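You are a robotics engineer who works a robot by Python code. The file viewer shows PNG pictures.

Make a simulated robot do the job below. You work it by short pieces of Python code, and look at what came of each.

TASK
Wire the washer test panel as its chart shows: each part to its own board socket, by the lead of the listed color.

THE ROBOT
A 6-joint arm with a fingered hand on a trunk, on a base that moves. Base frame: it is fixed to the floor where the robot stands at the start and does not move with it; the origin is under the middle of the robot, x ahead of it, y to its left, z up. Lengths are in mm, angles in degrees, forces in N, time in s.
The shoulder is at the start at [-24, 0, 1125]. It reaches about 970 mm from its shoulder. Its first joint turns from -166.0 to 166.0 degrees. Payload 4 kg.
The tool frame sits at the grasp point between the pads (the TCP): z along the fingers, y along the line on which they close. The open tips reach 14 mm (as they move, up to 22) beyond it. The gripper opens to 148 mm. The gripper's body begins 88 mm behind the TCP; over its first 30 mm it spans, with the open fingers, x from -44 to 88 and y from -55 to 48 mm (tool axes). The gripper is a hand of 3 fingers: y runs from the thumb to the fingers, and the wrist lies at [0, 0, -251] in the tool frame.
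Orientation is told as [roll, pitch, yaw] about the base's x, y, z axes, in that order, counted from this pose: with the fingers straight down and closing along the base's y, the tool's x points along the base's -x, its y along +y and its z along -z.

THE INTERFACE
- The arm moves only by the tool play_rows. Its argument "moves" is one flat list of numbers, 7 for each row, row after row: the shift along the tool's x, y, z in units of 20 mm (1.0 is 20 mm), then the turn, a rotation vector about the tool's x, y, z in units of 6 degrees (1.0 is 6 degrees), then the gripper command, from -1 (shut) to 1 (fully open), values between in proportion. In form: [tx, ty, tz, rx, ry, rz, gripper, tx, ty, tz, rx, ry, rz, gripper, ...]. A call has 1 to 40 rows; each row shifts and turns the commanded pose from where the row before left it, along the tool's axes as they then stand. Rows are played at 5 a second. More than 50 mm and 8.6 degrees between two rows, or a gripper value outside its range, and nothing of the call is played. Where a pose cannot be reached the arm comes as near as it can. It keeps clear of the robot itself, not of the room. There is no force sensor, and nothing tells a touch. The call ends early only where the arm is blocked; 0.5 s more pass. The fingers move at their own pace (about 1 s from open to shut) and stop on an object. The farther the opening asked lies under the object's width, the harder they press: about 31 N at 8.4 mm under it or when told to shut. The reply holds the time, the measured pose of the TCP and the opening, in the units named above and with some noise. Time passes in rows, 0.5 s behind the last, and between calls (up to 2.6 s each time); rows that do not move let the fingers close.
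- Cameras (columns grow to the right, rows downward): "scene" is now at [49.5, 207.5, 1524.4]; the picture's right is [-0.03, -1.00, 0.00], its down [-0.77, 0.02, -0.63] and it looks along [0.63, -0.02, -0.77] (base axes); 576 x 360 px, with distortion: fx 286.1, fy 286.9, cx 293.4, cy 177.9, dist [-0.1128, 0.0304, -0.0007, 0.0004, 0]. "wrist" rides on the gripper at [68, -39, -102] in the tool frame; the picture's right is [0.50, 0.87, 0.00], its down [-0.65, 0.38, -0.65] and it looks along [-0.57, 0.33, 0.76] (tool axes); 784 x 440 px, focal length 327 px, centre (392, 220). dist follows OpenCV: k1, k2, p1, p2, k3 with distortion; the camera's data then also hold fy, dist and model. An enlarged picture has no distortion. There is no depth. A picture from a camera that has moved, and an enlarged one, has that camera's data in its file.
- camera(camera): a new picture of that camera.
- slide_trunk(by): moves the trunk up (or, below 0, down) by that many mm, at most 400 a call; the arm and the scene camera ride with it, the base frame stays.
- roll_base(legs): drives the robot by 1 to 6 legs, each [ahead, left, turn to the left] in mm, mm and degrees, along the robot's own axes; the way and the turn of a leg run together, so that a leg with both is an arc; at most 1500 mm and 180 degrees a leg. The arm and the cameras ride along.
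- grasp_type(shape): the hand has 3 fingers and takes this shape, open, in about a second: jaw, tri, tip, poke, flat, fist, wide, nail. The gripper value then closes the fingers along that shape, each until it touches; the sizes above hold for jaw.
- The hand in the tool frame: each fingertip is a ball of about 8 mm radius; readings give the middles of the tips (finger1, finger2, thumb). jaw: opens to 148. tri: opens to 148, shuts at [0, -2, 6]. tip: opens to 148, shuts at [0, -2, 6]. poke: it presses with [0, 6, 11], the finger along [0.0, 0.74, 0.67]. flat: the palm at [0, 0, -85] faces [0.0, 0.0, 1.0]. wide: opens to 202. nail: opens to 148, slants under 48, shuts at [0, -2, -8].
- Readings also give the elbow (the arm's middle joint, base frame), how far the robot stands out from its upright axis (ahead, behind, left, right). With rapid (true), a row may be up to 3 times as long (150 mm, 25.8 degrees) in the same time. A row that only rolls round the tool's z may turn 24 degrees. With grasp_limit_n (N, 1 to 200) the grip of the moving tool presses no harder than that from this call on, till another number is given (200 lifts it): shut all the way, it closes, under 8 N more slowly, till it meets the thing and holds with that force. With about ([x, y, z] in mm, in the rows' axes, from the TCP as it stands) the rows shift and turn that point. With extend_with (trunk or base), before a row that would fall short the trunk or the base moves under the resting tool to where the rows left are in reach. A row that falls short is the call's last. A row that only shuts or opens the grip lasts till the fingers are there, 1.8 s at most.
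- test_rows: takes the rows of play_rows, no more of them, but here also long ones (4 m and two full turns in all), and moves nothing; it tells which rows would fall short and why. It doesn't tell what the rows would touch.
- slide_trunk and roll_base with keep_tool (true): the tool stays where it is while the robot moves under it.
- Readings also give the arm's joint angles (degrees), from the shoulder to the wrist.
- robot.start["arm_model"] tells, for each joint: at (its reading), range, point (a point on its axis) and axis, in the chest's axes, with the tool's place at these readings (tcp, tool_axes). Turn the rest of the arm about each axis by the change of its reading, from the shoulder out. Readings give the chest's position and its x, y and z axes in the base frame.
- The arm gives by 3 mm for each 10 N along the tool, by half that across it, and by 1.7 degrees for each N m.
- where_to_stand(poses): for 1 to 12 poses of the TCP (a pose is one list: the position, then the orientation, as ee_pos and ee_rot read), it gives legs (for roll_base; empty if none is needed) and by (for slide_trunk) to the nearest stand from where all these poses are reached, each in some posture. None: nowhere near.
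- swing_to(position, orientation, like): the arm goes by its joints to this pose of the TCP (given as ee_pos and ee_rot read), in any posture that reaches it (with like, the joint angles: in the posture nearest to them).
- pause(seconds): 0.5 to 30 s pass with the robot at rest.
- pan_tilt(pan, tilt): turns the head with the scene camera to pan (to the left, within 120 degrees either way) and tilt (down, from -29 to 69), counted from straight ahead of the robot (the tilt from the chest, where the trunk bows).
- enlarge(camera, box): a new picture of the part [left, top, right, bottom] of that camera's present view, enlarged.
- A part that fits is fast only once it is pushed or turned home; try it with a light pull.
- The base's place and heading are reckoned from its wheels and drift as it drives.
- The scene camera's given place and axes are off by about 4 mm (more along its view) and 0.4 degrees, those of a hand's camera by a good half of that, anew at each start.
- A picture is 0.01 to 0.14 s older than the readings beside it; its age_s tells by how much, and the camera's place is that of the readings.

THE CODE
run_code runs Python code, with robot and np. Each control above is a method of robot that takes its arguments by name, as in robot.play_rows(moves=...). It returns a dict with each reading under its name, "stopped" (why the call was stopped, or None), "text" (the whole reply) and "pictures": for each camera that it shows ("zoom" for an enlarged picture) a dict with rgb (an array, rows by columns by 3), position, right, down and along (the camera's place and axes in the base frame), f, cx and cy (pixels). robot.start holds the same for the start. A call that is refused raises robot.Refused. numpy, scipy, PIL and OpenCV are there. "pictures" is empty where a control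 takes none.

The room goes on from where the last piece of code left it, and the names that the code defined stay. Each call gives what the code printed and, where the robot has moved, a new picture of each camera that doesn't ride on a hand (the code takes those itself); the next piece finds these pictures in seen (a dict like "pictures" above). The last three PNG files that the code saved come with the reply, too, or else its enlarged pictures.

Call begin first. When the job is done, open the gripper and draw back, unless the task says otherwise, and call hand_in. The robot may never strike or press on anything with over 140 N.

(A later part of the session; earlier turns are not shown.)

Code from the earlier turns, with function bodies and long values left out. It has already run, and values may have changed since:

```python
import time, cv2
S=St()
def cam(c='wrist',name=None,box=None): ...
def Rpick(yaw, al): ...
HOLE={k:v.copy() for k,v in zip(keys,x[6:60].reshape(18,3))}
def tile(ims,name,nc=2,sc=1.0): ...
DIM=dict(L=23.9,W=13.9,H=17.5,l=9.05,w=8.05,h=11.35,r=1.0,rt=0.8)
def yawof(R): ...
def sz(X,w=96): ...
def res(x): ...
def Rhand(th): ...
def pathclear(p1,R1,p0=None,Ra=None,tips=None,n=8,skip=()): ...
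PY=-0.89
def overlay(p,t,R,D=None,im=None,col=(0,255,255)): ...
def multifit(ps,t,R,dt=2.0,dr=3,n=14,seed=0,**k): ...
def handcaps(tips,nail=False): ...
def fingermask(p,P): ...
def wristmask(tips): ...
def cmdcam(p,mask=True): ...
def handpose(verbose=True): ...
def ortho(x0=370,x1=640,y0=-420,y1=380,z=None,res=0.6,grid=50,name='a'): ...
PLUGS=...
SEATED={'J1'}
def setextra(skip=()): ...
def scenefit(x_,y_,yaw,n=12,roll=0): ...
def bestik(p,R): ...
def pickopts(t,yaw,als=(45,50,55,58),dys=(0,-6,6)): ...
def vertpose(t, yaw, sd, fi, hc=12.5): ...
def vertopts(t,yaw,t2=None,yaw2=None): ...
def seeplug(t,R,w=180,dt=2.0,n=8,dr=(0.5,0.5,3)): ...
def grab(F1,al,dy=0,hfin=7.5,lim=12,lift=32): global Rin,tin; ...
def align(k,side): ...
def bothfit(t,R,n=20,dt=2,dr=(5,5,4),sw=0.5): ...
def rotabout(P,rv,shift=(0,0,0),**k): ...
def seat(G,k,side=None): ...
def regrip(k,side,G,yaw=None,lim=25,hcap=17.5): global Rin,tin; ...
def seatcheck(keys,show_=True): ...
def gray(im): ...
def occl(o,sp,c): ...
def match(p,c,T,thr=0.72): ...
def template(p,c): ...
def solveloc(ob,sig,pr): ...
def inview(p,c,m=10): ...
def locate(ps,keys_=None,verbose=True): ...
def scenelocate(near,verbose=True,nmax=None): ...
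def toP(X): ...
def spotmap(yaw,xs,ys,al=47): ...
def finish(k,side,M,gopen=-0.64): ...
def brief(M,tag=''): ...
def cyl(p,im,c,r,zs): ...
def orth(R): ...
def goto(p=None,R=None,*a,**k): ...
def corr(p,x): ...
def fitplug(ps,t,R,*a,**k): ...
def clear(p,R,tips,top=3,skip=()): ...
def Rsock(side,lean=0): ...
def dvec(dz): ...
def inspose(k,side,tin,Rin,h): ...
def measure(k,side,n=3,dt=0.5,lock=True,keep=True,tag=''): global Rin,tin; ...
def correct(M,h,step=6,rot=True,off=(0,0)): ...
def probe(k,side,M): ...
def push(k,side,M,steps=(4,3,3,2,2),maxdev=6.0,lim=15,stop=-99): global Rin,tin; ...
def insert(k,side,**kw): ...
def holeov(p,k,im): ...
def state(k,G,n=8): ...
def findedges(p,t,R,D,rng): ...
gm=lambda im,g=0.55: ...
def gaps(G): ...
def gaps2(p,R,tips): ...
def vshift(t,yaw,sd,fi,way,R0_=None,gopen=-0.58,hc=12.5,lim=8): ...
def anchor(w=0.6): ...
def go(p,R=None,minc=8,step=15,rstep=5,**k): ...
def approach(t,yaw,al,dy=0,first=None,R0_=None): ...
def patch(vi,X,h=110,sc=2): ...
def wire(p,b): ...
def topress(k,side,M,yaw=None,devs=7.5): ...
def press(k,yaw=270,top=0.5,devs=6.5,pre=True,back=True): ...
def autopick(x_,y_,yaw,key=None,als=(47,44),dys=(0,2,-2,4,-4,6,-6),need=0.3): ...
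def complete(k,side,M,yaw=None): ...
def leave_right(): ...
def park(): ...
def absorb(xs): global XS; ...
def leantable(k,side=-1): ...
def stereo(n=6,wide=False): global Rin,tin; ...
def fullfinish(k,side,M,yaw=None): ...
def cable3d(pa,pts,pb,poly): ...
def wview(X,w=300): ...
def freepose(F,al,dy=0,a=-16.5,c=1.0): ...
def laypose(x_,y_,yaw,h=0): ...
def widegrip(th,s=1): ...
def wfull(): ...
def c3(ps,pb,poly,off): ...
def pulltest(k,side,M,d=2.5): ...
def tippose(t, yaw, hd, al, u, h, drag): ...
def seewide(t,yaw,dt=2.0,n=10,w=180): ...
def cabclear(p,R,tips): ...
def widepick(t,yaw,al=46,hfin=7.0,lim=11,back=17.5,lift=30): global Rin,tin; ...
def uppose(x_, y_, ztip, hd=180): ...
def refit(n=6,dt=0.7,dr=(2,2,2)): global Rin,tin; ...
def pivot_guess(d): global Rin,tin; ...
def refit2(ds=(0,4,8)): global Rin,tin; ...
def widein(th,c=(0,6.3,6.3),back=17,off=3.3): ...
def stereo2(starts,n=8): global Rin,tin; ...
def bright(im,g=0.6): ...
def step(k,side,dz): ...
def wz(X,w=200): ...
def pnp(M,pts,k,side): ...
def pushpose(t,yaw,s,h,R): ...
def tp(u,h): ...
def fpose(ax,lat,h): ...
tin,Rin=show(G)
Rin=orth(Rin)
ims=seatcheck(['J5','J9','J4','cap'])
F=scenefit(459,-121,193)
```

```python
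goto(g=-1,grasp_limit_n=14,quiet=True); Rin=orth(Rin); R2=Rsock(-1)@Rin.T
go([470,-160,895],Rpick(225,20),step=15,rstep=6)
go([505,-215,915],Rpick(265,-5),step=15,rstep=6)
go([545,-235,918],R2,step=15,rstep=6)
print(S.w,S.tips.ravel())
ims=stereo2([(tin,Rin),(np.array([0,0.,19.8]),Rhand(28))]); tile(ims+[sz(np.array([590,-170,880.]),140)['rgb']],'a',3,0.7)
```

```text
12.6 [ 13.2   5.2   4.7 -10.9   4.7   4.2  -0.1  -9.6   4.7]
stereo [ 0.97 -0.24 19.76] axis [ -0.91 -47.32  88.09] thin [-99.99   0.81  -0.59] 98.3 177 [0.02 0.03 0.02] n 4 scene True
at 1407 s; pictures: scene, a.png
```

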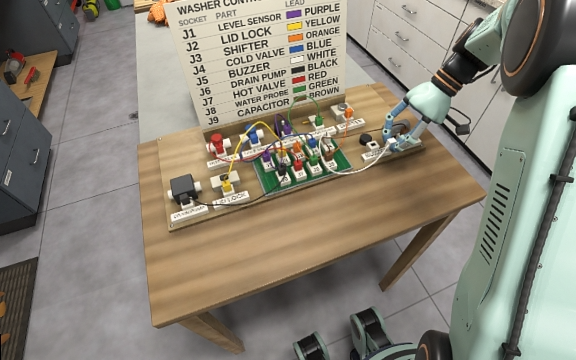

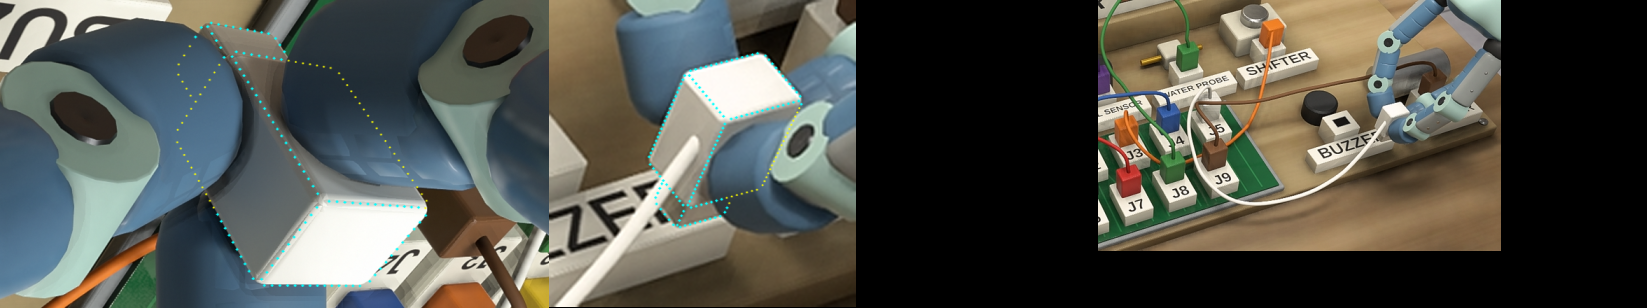

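```python
p,R=inspose('buzz',-1,tin,Rin,14); print(p,clear(*inspose('buzz',-1,tin,Rin,-9),S.tips,3))
go(p+[-50,0,0],R,step=10); go(p,R,step=7,minc=4)
im1=cam('wrist')['rgb']; M=align('buzz',-1)
a=sz(HOLE['buzz']+[0,-15,15],80); z0=wz(HOLE['buzz']+[0,0,10],260)['rgb']
tile([im1,z0,a['rgb'],M['im']],'a',2,1.0)
```

```text
[ 604.53 -240.27  892.04] [(-2.8, 'buzz', 6), (8.0, 'Pcap', -41), (9.5, 'buzz', 6)]
 tip [-0.4 -2.  13.4] rot [ 0. -0.  0.] bz -0.5 q 63 n 8
 tip [0.6 0.1 8.7] rot [ 0. -0. -1.] bz 0.2 q 64 n 7
 tip [-0.2  0.6  2.3] rot [-0.  0. -0.] bz 0.0 q 66 n 7
 tip [-0.1  0.4  2. ] rot [-0.  0. -0.] bz -0.4 q 67 n 7
at 1412 s; pictures: scene, a.png
```

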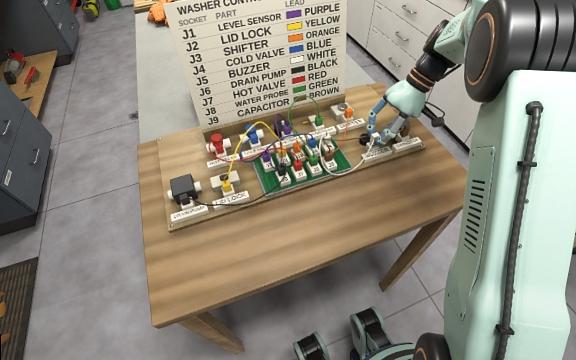

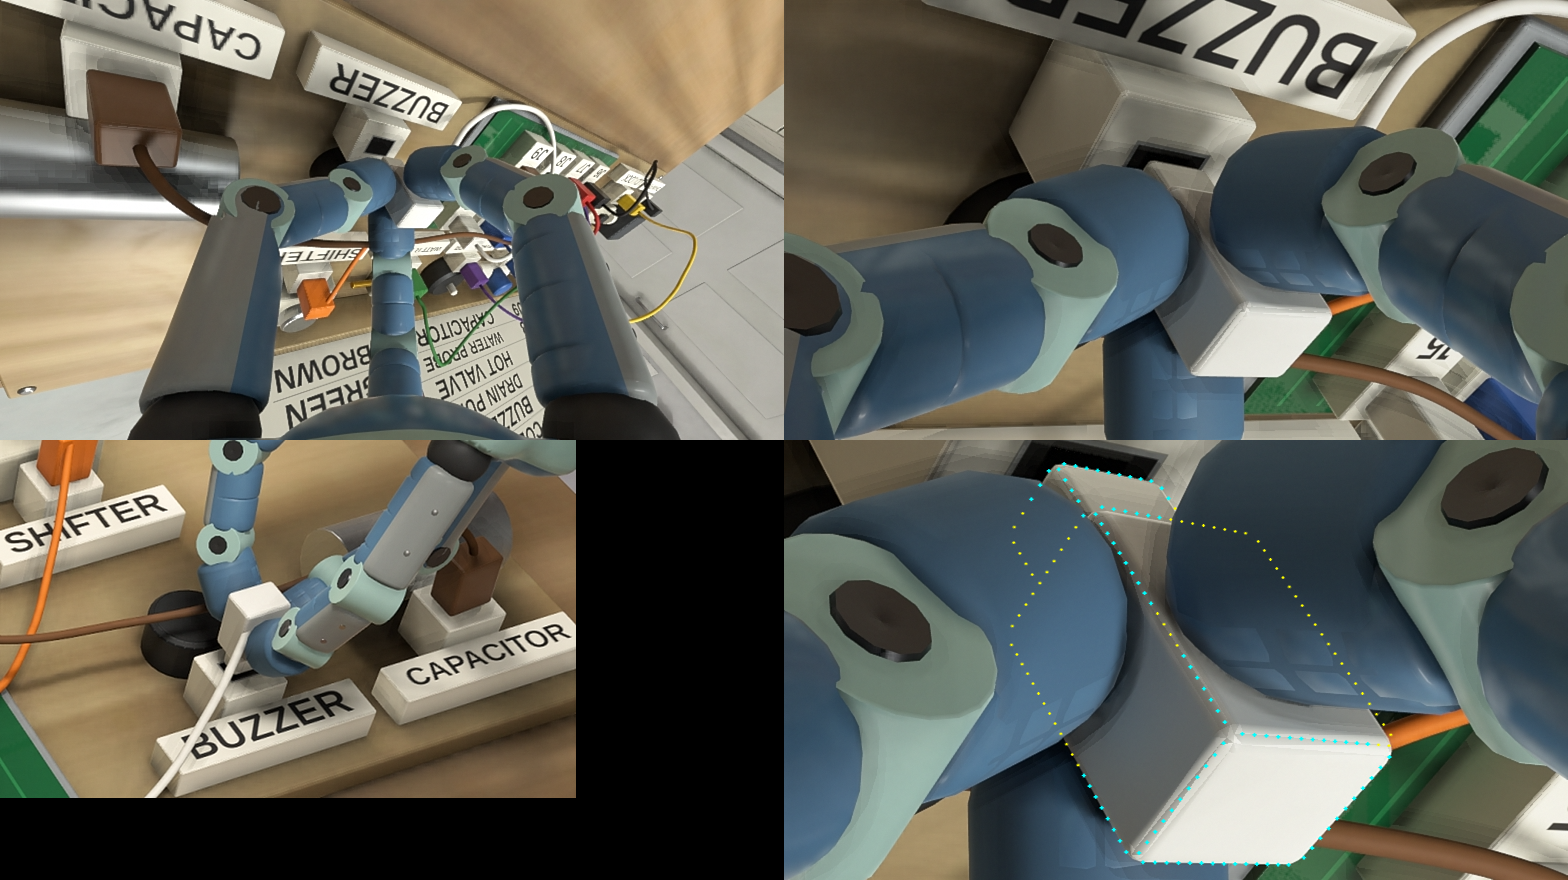

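```python
M=probe('buzz',-1,M); M=push('buzz',-1,M,lim=16)
a=sz(HOLE['buzz']+[0,0,12],60); tile([M['im'],a['rgb']],'a',2,1.0)
```

```text
probe tip [ 0.1  0.5 -1.9] rot [ 0.  0. -0.] bz 0.5 q 50 n 5
push tip [ 0.6  0.6 -3.7] rot [ 1. -1. -0.] bz 2.4 q 53 n 5
push tip [ 0.6  1.  -4.4] rot [ 3. -1.  1.] bz 3.8 q 55 n 6
push tip [ 0.5  0.7 -7.2] rot [ 3. -1.  0.] bz 3.7 q 54 n 6
push tip [ 0.6  0.8 -7.9] rot [ 3. -1.  0.] bz 4.9 q 52 n 6
push tip [ 0.4  0.8 -8.3] rot [ 2. -1. -0.] bz 6.1 q 51 n 5
home dev 6.5 slip [-0.58  2.6  -1.09]
at 1417 s; pictures: scene, a.png
```

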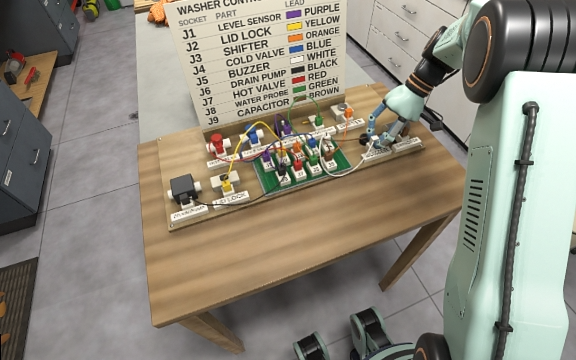

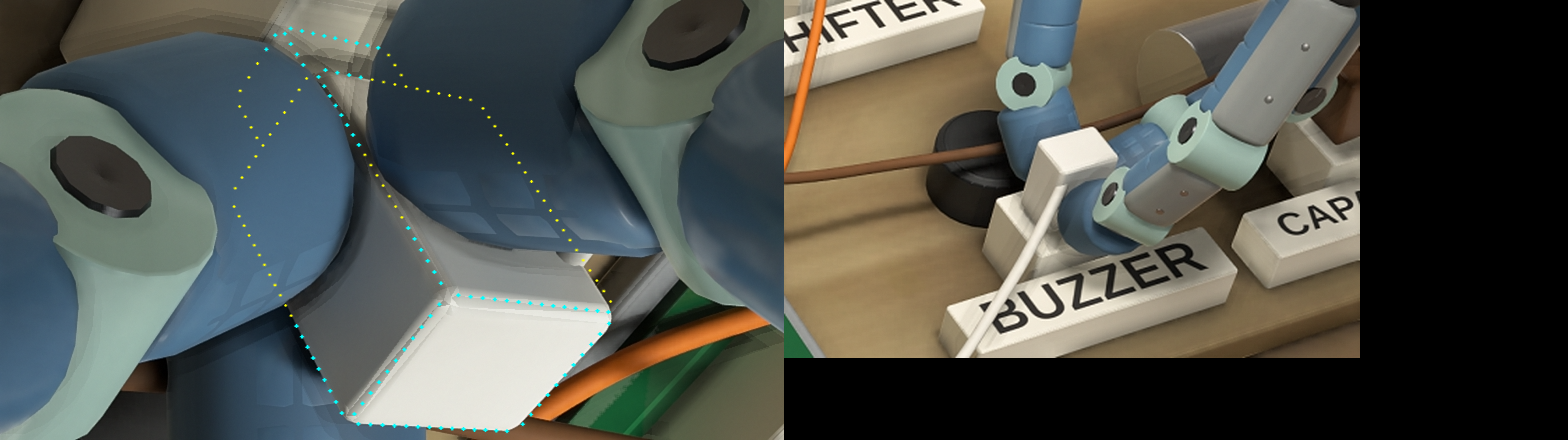

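```python
M2=pulltest('buzz',-1,M)
assert M2['e'][2]<-6.5 and M2['n']>0
ims=topress('buzz',-1,M)
goto(S.cp+[0,0,25],step=8); anchor()
k='cap'; R=Rpick(270+PY,0); p=np.r_[HOLE[k][:2],851.45+DIM['L']+16.8+1.0]
go(p+[0,0,35],R,step=15); go(p+[0,0,9],R,step=6,minc=3)
G=bothfit(HOLE[k]+[0,0,0.6],Rsock(1),n=12,dt=0.8,dr=(4,4,2)); seat(G,k)
tile(ims[1:]+G['ims']+[cam('wrist')['rgb']],'a',3,0.7)
```

```text
pull tip [-0.1  0.7 -8.4] rot [ 0.  1. -0.] bz -1.6 q 54 n 5
hand rose 0.59 of 2.5
press (height,dev) [(0.5, 1.9), (0.2, 4.6), (-0.3, 7.0), (-0.4, 8.2)] w 4.9
buzz seat [ 0.36  0.28 -0.32] [-0.28 -0.66 -1.35] 112.1 182
cap seat [0.3  0.12 1.2 ] [-2.89 -1.22  0.55] 123.5 193
at 1438 s; pictures: scene, a.png
```

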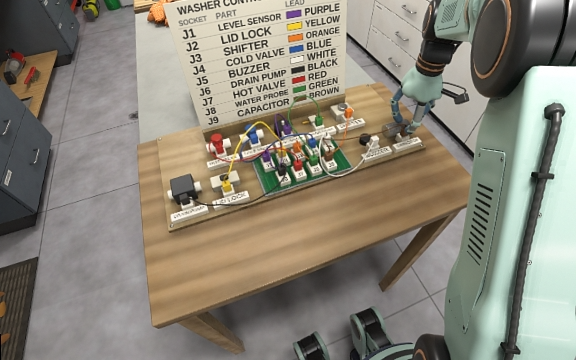

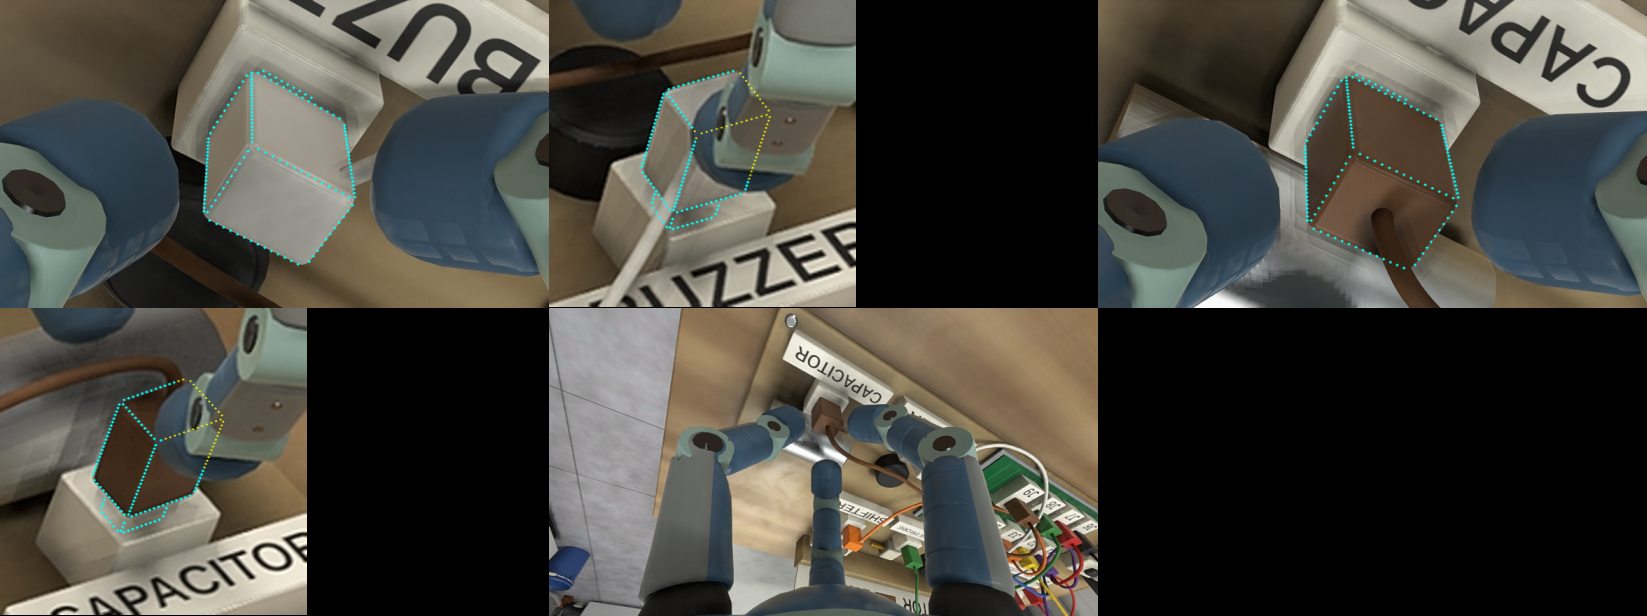

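```python
ims=press('cap',270,top=1.2,devs=7,pre=False,back=False)
goto(S.cp+[0,0,25],step=8); goto(S.cp+[0,-5,60],step=15); anchor(); park()
keys=['J%d'%i for i in range(1,10)]+['level','lid','shift','cold','buzz','drain','hot','water','cap']
print(len(SEATED),set(keys)-SEATED)
ims=seatcheck(keys); ims=[cv2.resize(i,(200,200),interpolation=cv2.INTER_AREA) for i in ims]
for im,k in zip(ims,keys): cv2.putText(im,k,(4,16),0,0.55,(255,255,0),1,cv2.LINE_AA)
tile(ims,'a',6,1.0)
```

```text
press (height,dev) [(1.0, 1.8), (0.2, 4.0), (-0.1, 6.7), (-0.3, 7.6)] w 4.6
cap seat [ 0.33 -0.16  0.05] [ 0.54 -0.28 -0.28] 134.9 194
18 set()
J1 seat [0.01 0.02 0.15] [-0.29 -3.38  0.8 ] 75.2 135
J2 seat [-0.   -0.01  0.6 ] [-0.26 -3.91  1.52] 67.7 123
J3 seat [0.02 0.05 0.09] [-0.77 -1.7   3.09] 68.1 129
J4 seat [0.01 0.02 0.38] [-1.32 -2.95  1.19] 68.3 139
J5 seat [ 0.01  0.01 -0.35] [-0.17 -0.08  0.35] 42.5 83
J6 seat [-0.   -0.01  0.5 ] [-0.36 -3.07  0.6 ] 68.1 115
J7 seat [-0.01 -0.02  0.58] [-0.33 -3.29  0.82] 76.9 145
J8 seat [-0.   -0.01  0.69] [ 0.02 -2.69  0.68] 73.4 146
J9 seat [0.02 0.04 0.45] [-1.41 -2.    0.17] 65.3 137
level seat [0.02 0.04 0.9 ] [-0.66 -2.28  0.58] 62.4 128
lid seat [-0.   -0.04  0.39] [-0.05 -2.64  0.92] 81.4 155
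shift seat [-0.   -0.    0.74] [ 0.18 -3.54  2.46] 57.3 133
cold seat [0.01 0.05 0.3 ] [-0.55 -2.47  0.05] 86.2 145
buzz seat [ 0.02  0.02 -0.45] [-0.41  0.44 -0.83] 73.5 133
drain seat [-0.01  0.04  0.35] [-0.07 -2.48  0.64] 77.2 126
hot seat [0.   0.08 0.55] [-1.32 -2.52 -0.51] 98.2 146
water seat [-0.   -0.01  0.73] [-1.18 -4.07 -0.32] 66.5 146
cap seat [-0.   -0.01  0.18] [-0.53  0.62  5.38] 65.5 119
at 1451 s; pictures: scene, a.png
```

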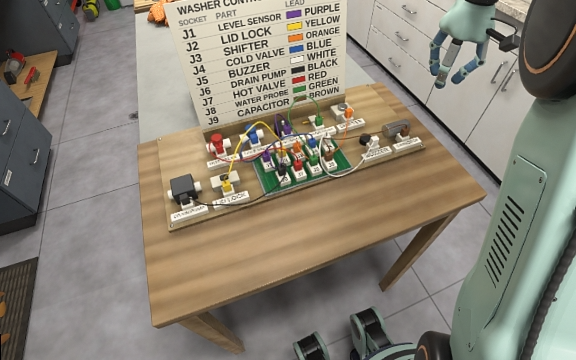

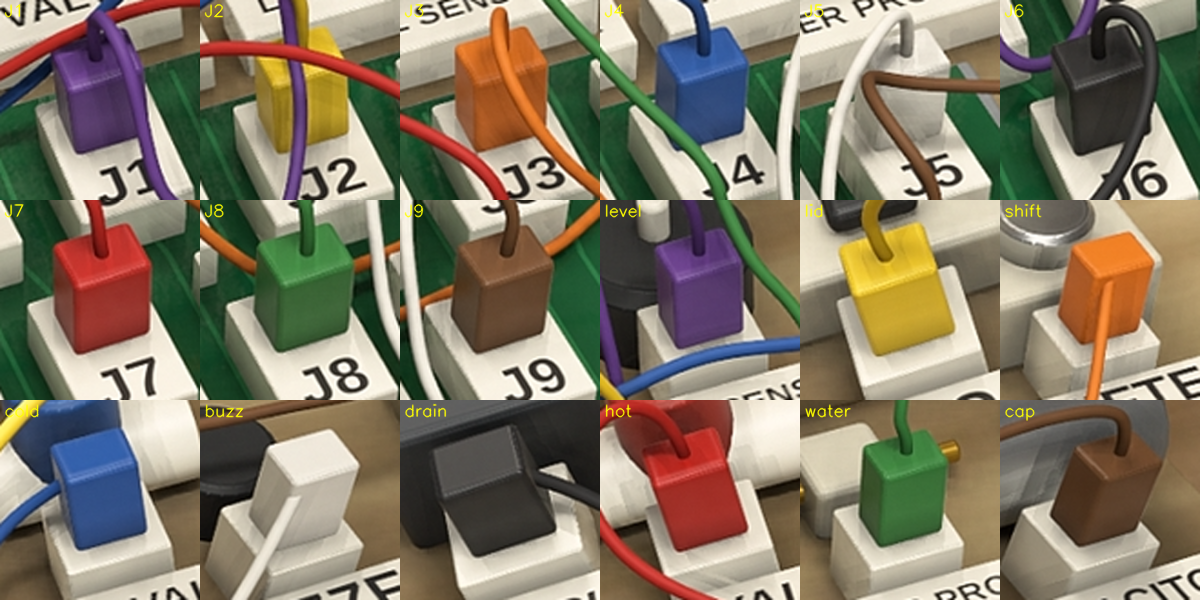

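```python
k='shift'; R=Rpick(270+PY,0); p=np.r_[HOLE[k][:2],851.45+DIM['L']+16.8+1.0]; print(clear(p,R,S.tips,3),pathclear(p+[0,0,80],R))
go(p+[0,0,80],R,step=30,rstep=7); go(p+[0,0,9],R,step=12,minc=3)
G=bothfit(HOLE[k]+[0,0,0.6],Rsock(1),n=12,dt=0.8,dr=(4,4,2)); seat(G,k)
ims=press(k,270,top=1.0,devs=7,pre=False,back=False)
goto(S.cp+[0,0,25],step=8); goto(S.cp+[0,0,90],step=18); anchor()
k='level'; R=Rpick(180+PY,0); p=np.r_[HOLE[k][:2],851.45+DIM['L']+16.8+1.0]
for yw in (180,210,240,270): print(yw,clear(p,Rpick(yw,0),S.tips,2),cabclear(p,Rpick(yw,0),S.tips))
go(p+[0,0,110],Rpick(240,0),step=25,rstep=7)
tile(G['ims']+ims[1:]+[cam('wrist')['rgb']],'a',3,0.7)
```

```text
[(6.7, 'Pshift', 6), (12.4, 'shiftknob', 7), (18.8, 'shiftbox', 7)] ((55.5, 'chart', -37), 'minj5', 81, 'err', 0, 'qend', array([  19.,   33.,   54.,    4.,   82., -108.]))
shift seat [ 0.18 -0.16  0.14] [ 2.19 -1.79  0.72] 118.6 174
press (height,dev) [(1.3, 2.3), (0.3, 4.3), (0.5, 7.5)] w 6.2
shift seat [ 0.23 -0.03 -0.3 ] [-0.03 -1.71  0.69] 119.2 183
dev [-1.83  1.12  1.71] [ 0.3  -0.1   0.19]
180 [(5.5, 'Plevel', 7), (23.4, 'nub', 7)] [(-6, 'green', -12, [693.0, -46.0, 908.0]), (11, 'purple', 7, [725.0, -36.0, 890.0]), (38, 'yellow', -110, [627.0, 33.0, 971.0])]
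210 [(6.4, 'Plevel', 7), (16.1, 'nub', 7)] [(5, 'green', -12, [693.0, -46.0, 908.0]), (9, 'purple', 7, [725.0, -34.0, 895.0]), (26, 'yellow', -110, [631.0, 24.0, 964.0])]
240 [(6.0, 'Plevel', 6), (14.1, 'nub', 7)] [(-2, 'purple', -36, [700.0, -8.0, 930.0]), (15, 'green', -12, [716.0, -52.0, 916.0]), (37, 'yellow', -36, [655.0, 5.0, 914.0])]
270 [(6.7, 'Plevel', 7), (16.5, 'nub', 7)] [(0, 'green', -55, [738.0, -93.0, 949.0]), (2, 'purple', -36, [682.0, -3.0, 930.0]), (26, 'yellow', -36, [655.0, 5.0, 914.0])]
at 1467 s; pictures: scene, a.png
```

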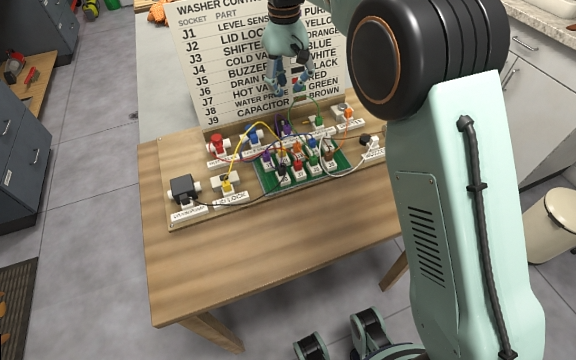

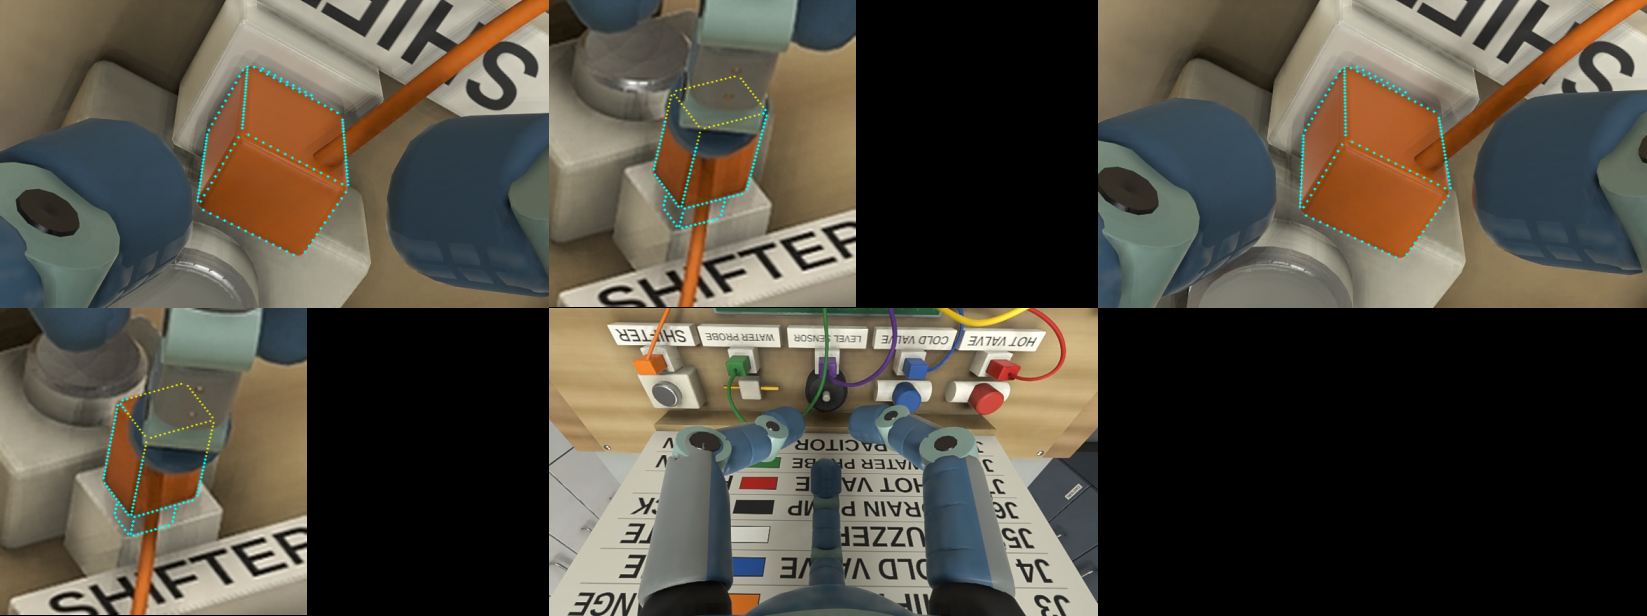

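```python
ims=[]
for k,q_,yw in (('level',[728,-20,985],215),('water',[735,-150,985],260)):
    go(q_,Rpick(yw,0),step=15,rstep=6)
    G=bothfit(HOLE[k]+[0,0,0.5],Rsock(1),n=12,dt=0.7,dr=(3,3,2)); seat(G,k); print(S.nloc); ims+=G['ims']
tile(ims,'a',4,0.6)
```

```text
level seat [0.03 0.42 0.74] [-0.53 -0.85  0.22] 130.3 228
4
water seat [ 0.21 -0.43 -0.05] [-0.56 -0.99  0.19] 115.7 229
5
at 1471 s; pictures: scene, a.png
```

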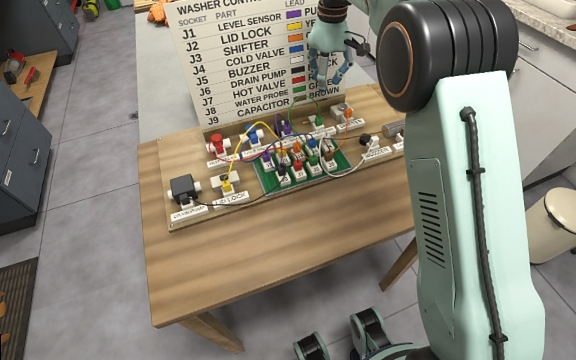

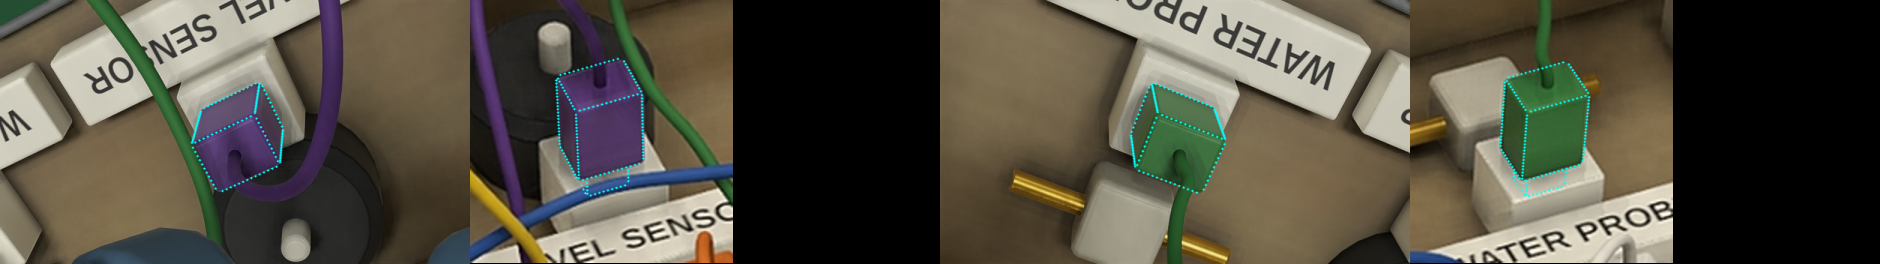

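```python
go([680,-220,1050],Rpick(245,0),step=25,rstep=7); park(); goto(g=1,grasp_limit_n=200); go([500,-380,1100],Rpick(240,0),step=25)
robot.pause(seconds=5)
c=cam('scene',None,[165,0,365,125]); a=sz(np.array([660,110,870.]),150); b=sz(np.array([660,-170,870.]),150)
tile([cv2.resize(i,(864,540),interpolation=cv2.INTER_CUBIC) for i in (c['rgb'],a['rgb'],b['rgb'])],'a',2,1.0)
ims=seatcheck(keys); print(S.w)
```

```text
J1 seat [0.01 0.02 0.16] [-0.3  -3.38  0.87] 75.4 135
J2 seat [-0.01 -0.02  0.57] [-0.23 -3.86  1.5 ] 62.4 130
J3 seat [0.02 0.05 0.05] [-0.77 -1.67  2.89] 65.5 125
J4 seat [0.01 0.03 0.5 ] [-1.44 -3.29  0.48] 64.7 138
J5 seat [ 0.01  0.01 -0.17] [-0.51 -0.53  0.91] 43.4 85
J6 seat [-0.   -0.01  0.47] [-0.26 -2.98  0.86] 65.1 118
J7 seat [-0.01 -0.03  0.57] [-0.27 -3.24  0.77] 79.9 146
J8 seat [0.   0.   0.69] [ 0.18 -2.71  0.87] 75.2 141
J9 seat [ 0.02  0.03 -0.1 ] [-0.6  -0.29  2.55] 57.8 144
level seat [0.01 0.02 0.97] [-0.76 -2.79  0.09] 64.8 114
lid seat [-0.   -0.03  0.34] [-0.03 -2.46  0.88] 80.3 154
shift seat [0.   0.   0.94] [-3.36 -4.86 -3.28] 59.6 138
cold seat [0.01 0.04 0.29] [-0.59 -2.5  -0.01] 87.7 147
buzz seat [ 0.02  0.02 -0.48] [-0.32  0.56 -0.89] 75.7 136
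drain seat [-0.01  0.03  0.36] [-0.18 -2.67  0.66] 75.4 124
hot seat [0.   0.08 0.52] [-1.3  -2.43 -0.56] 93.5 147
water seat [-0.01 -0.02  0.74] [-1.37 -4.19 -0.75] 70.8 148
cap seat [-0.02 -0.02  0.12] [-0.65  0.52  4.82] 73.5 128
147.6
at 1481 s; pictures: scene, a.png
```

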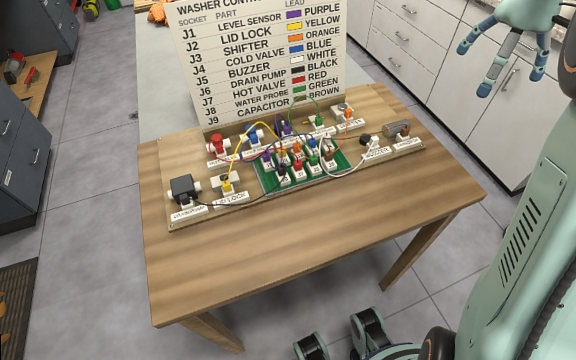

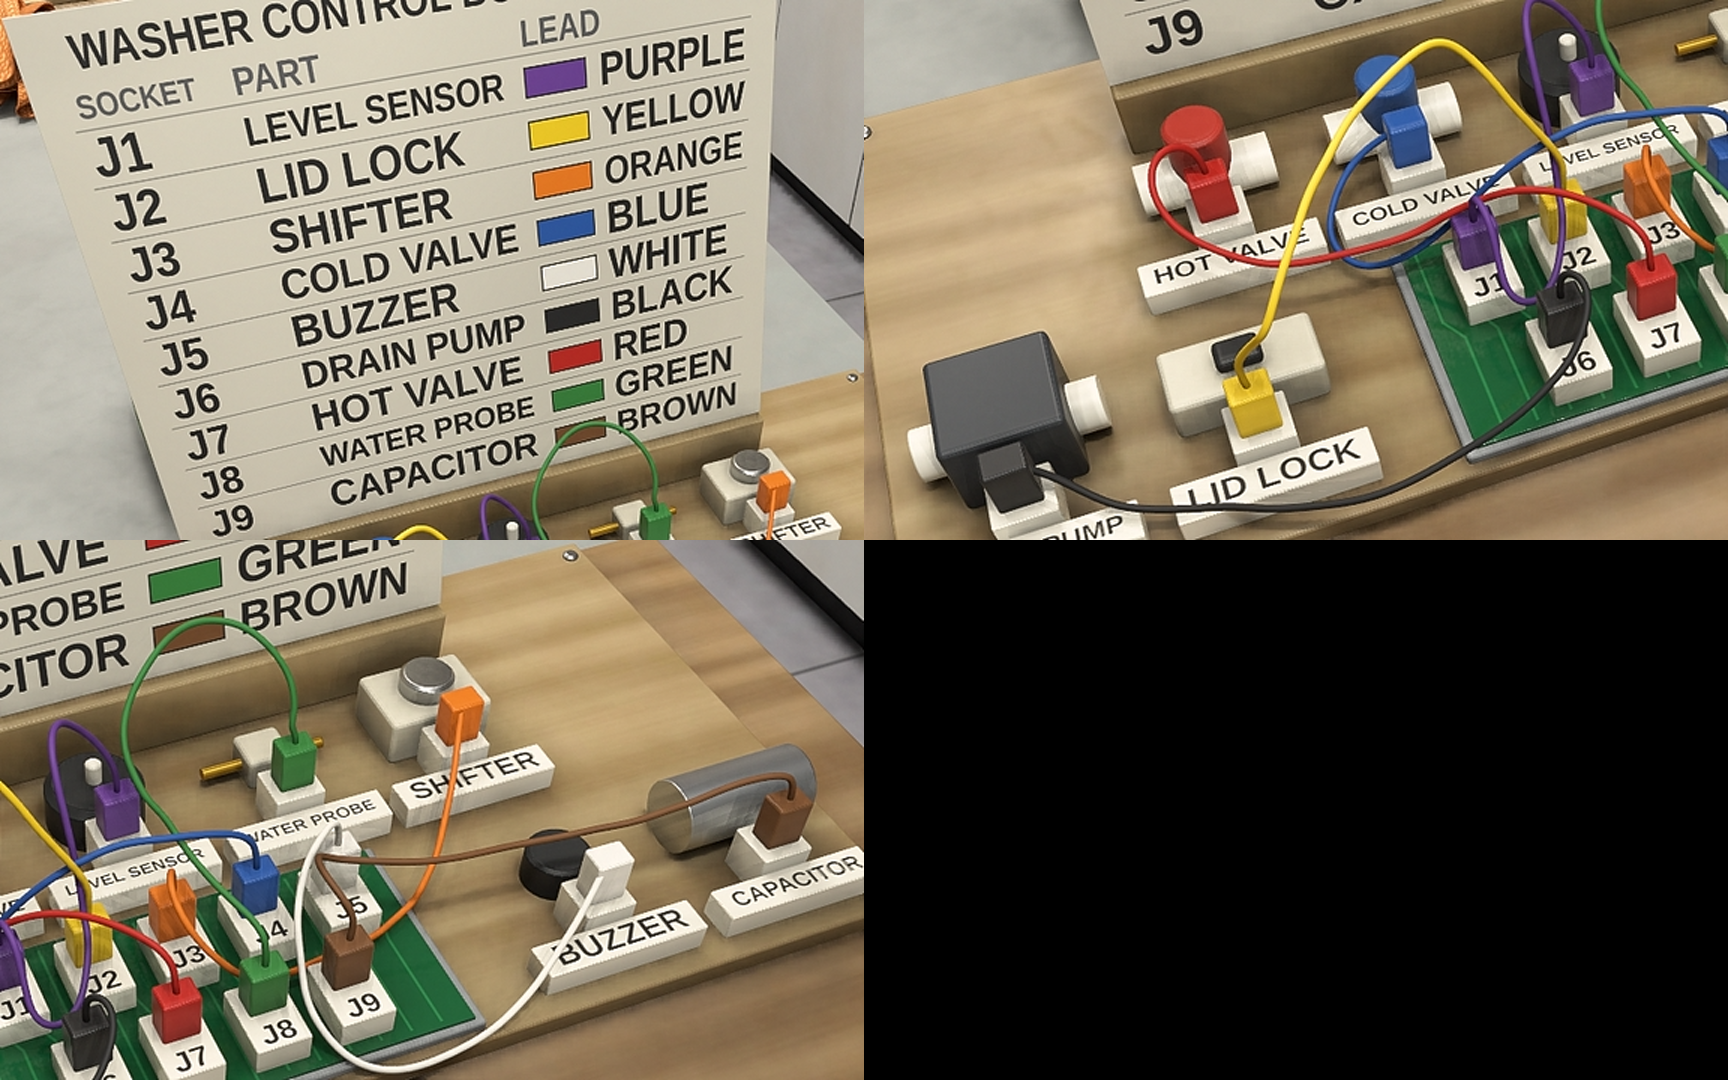

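Request:
hand_in()

```text
Handed in.
```

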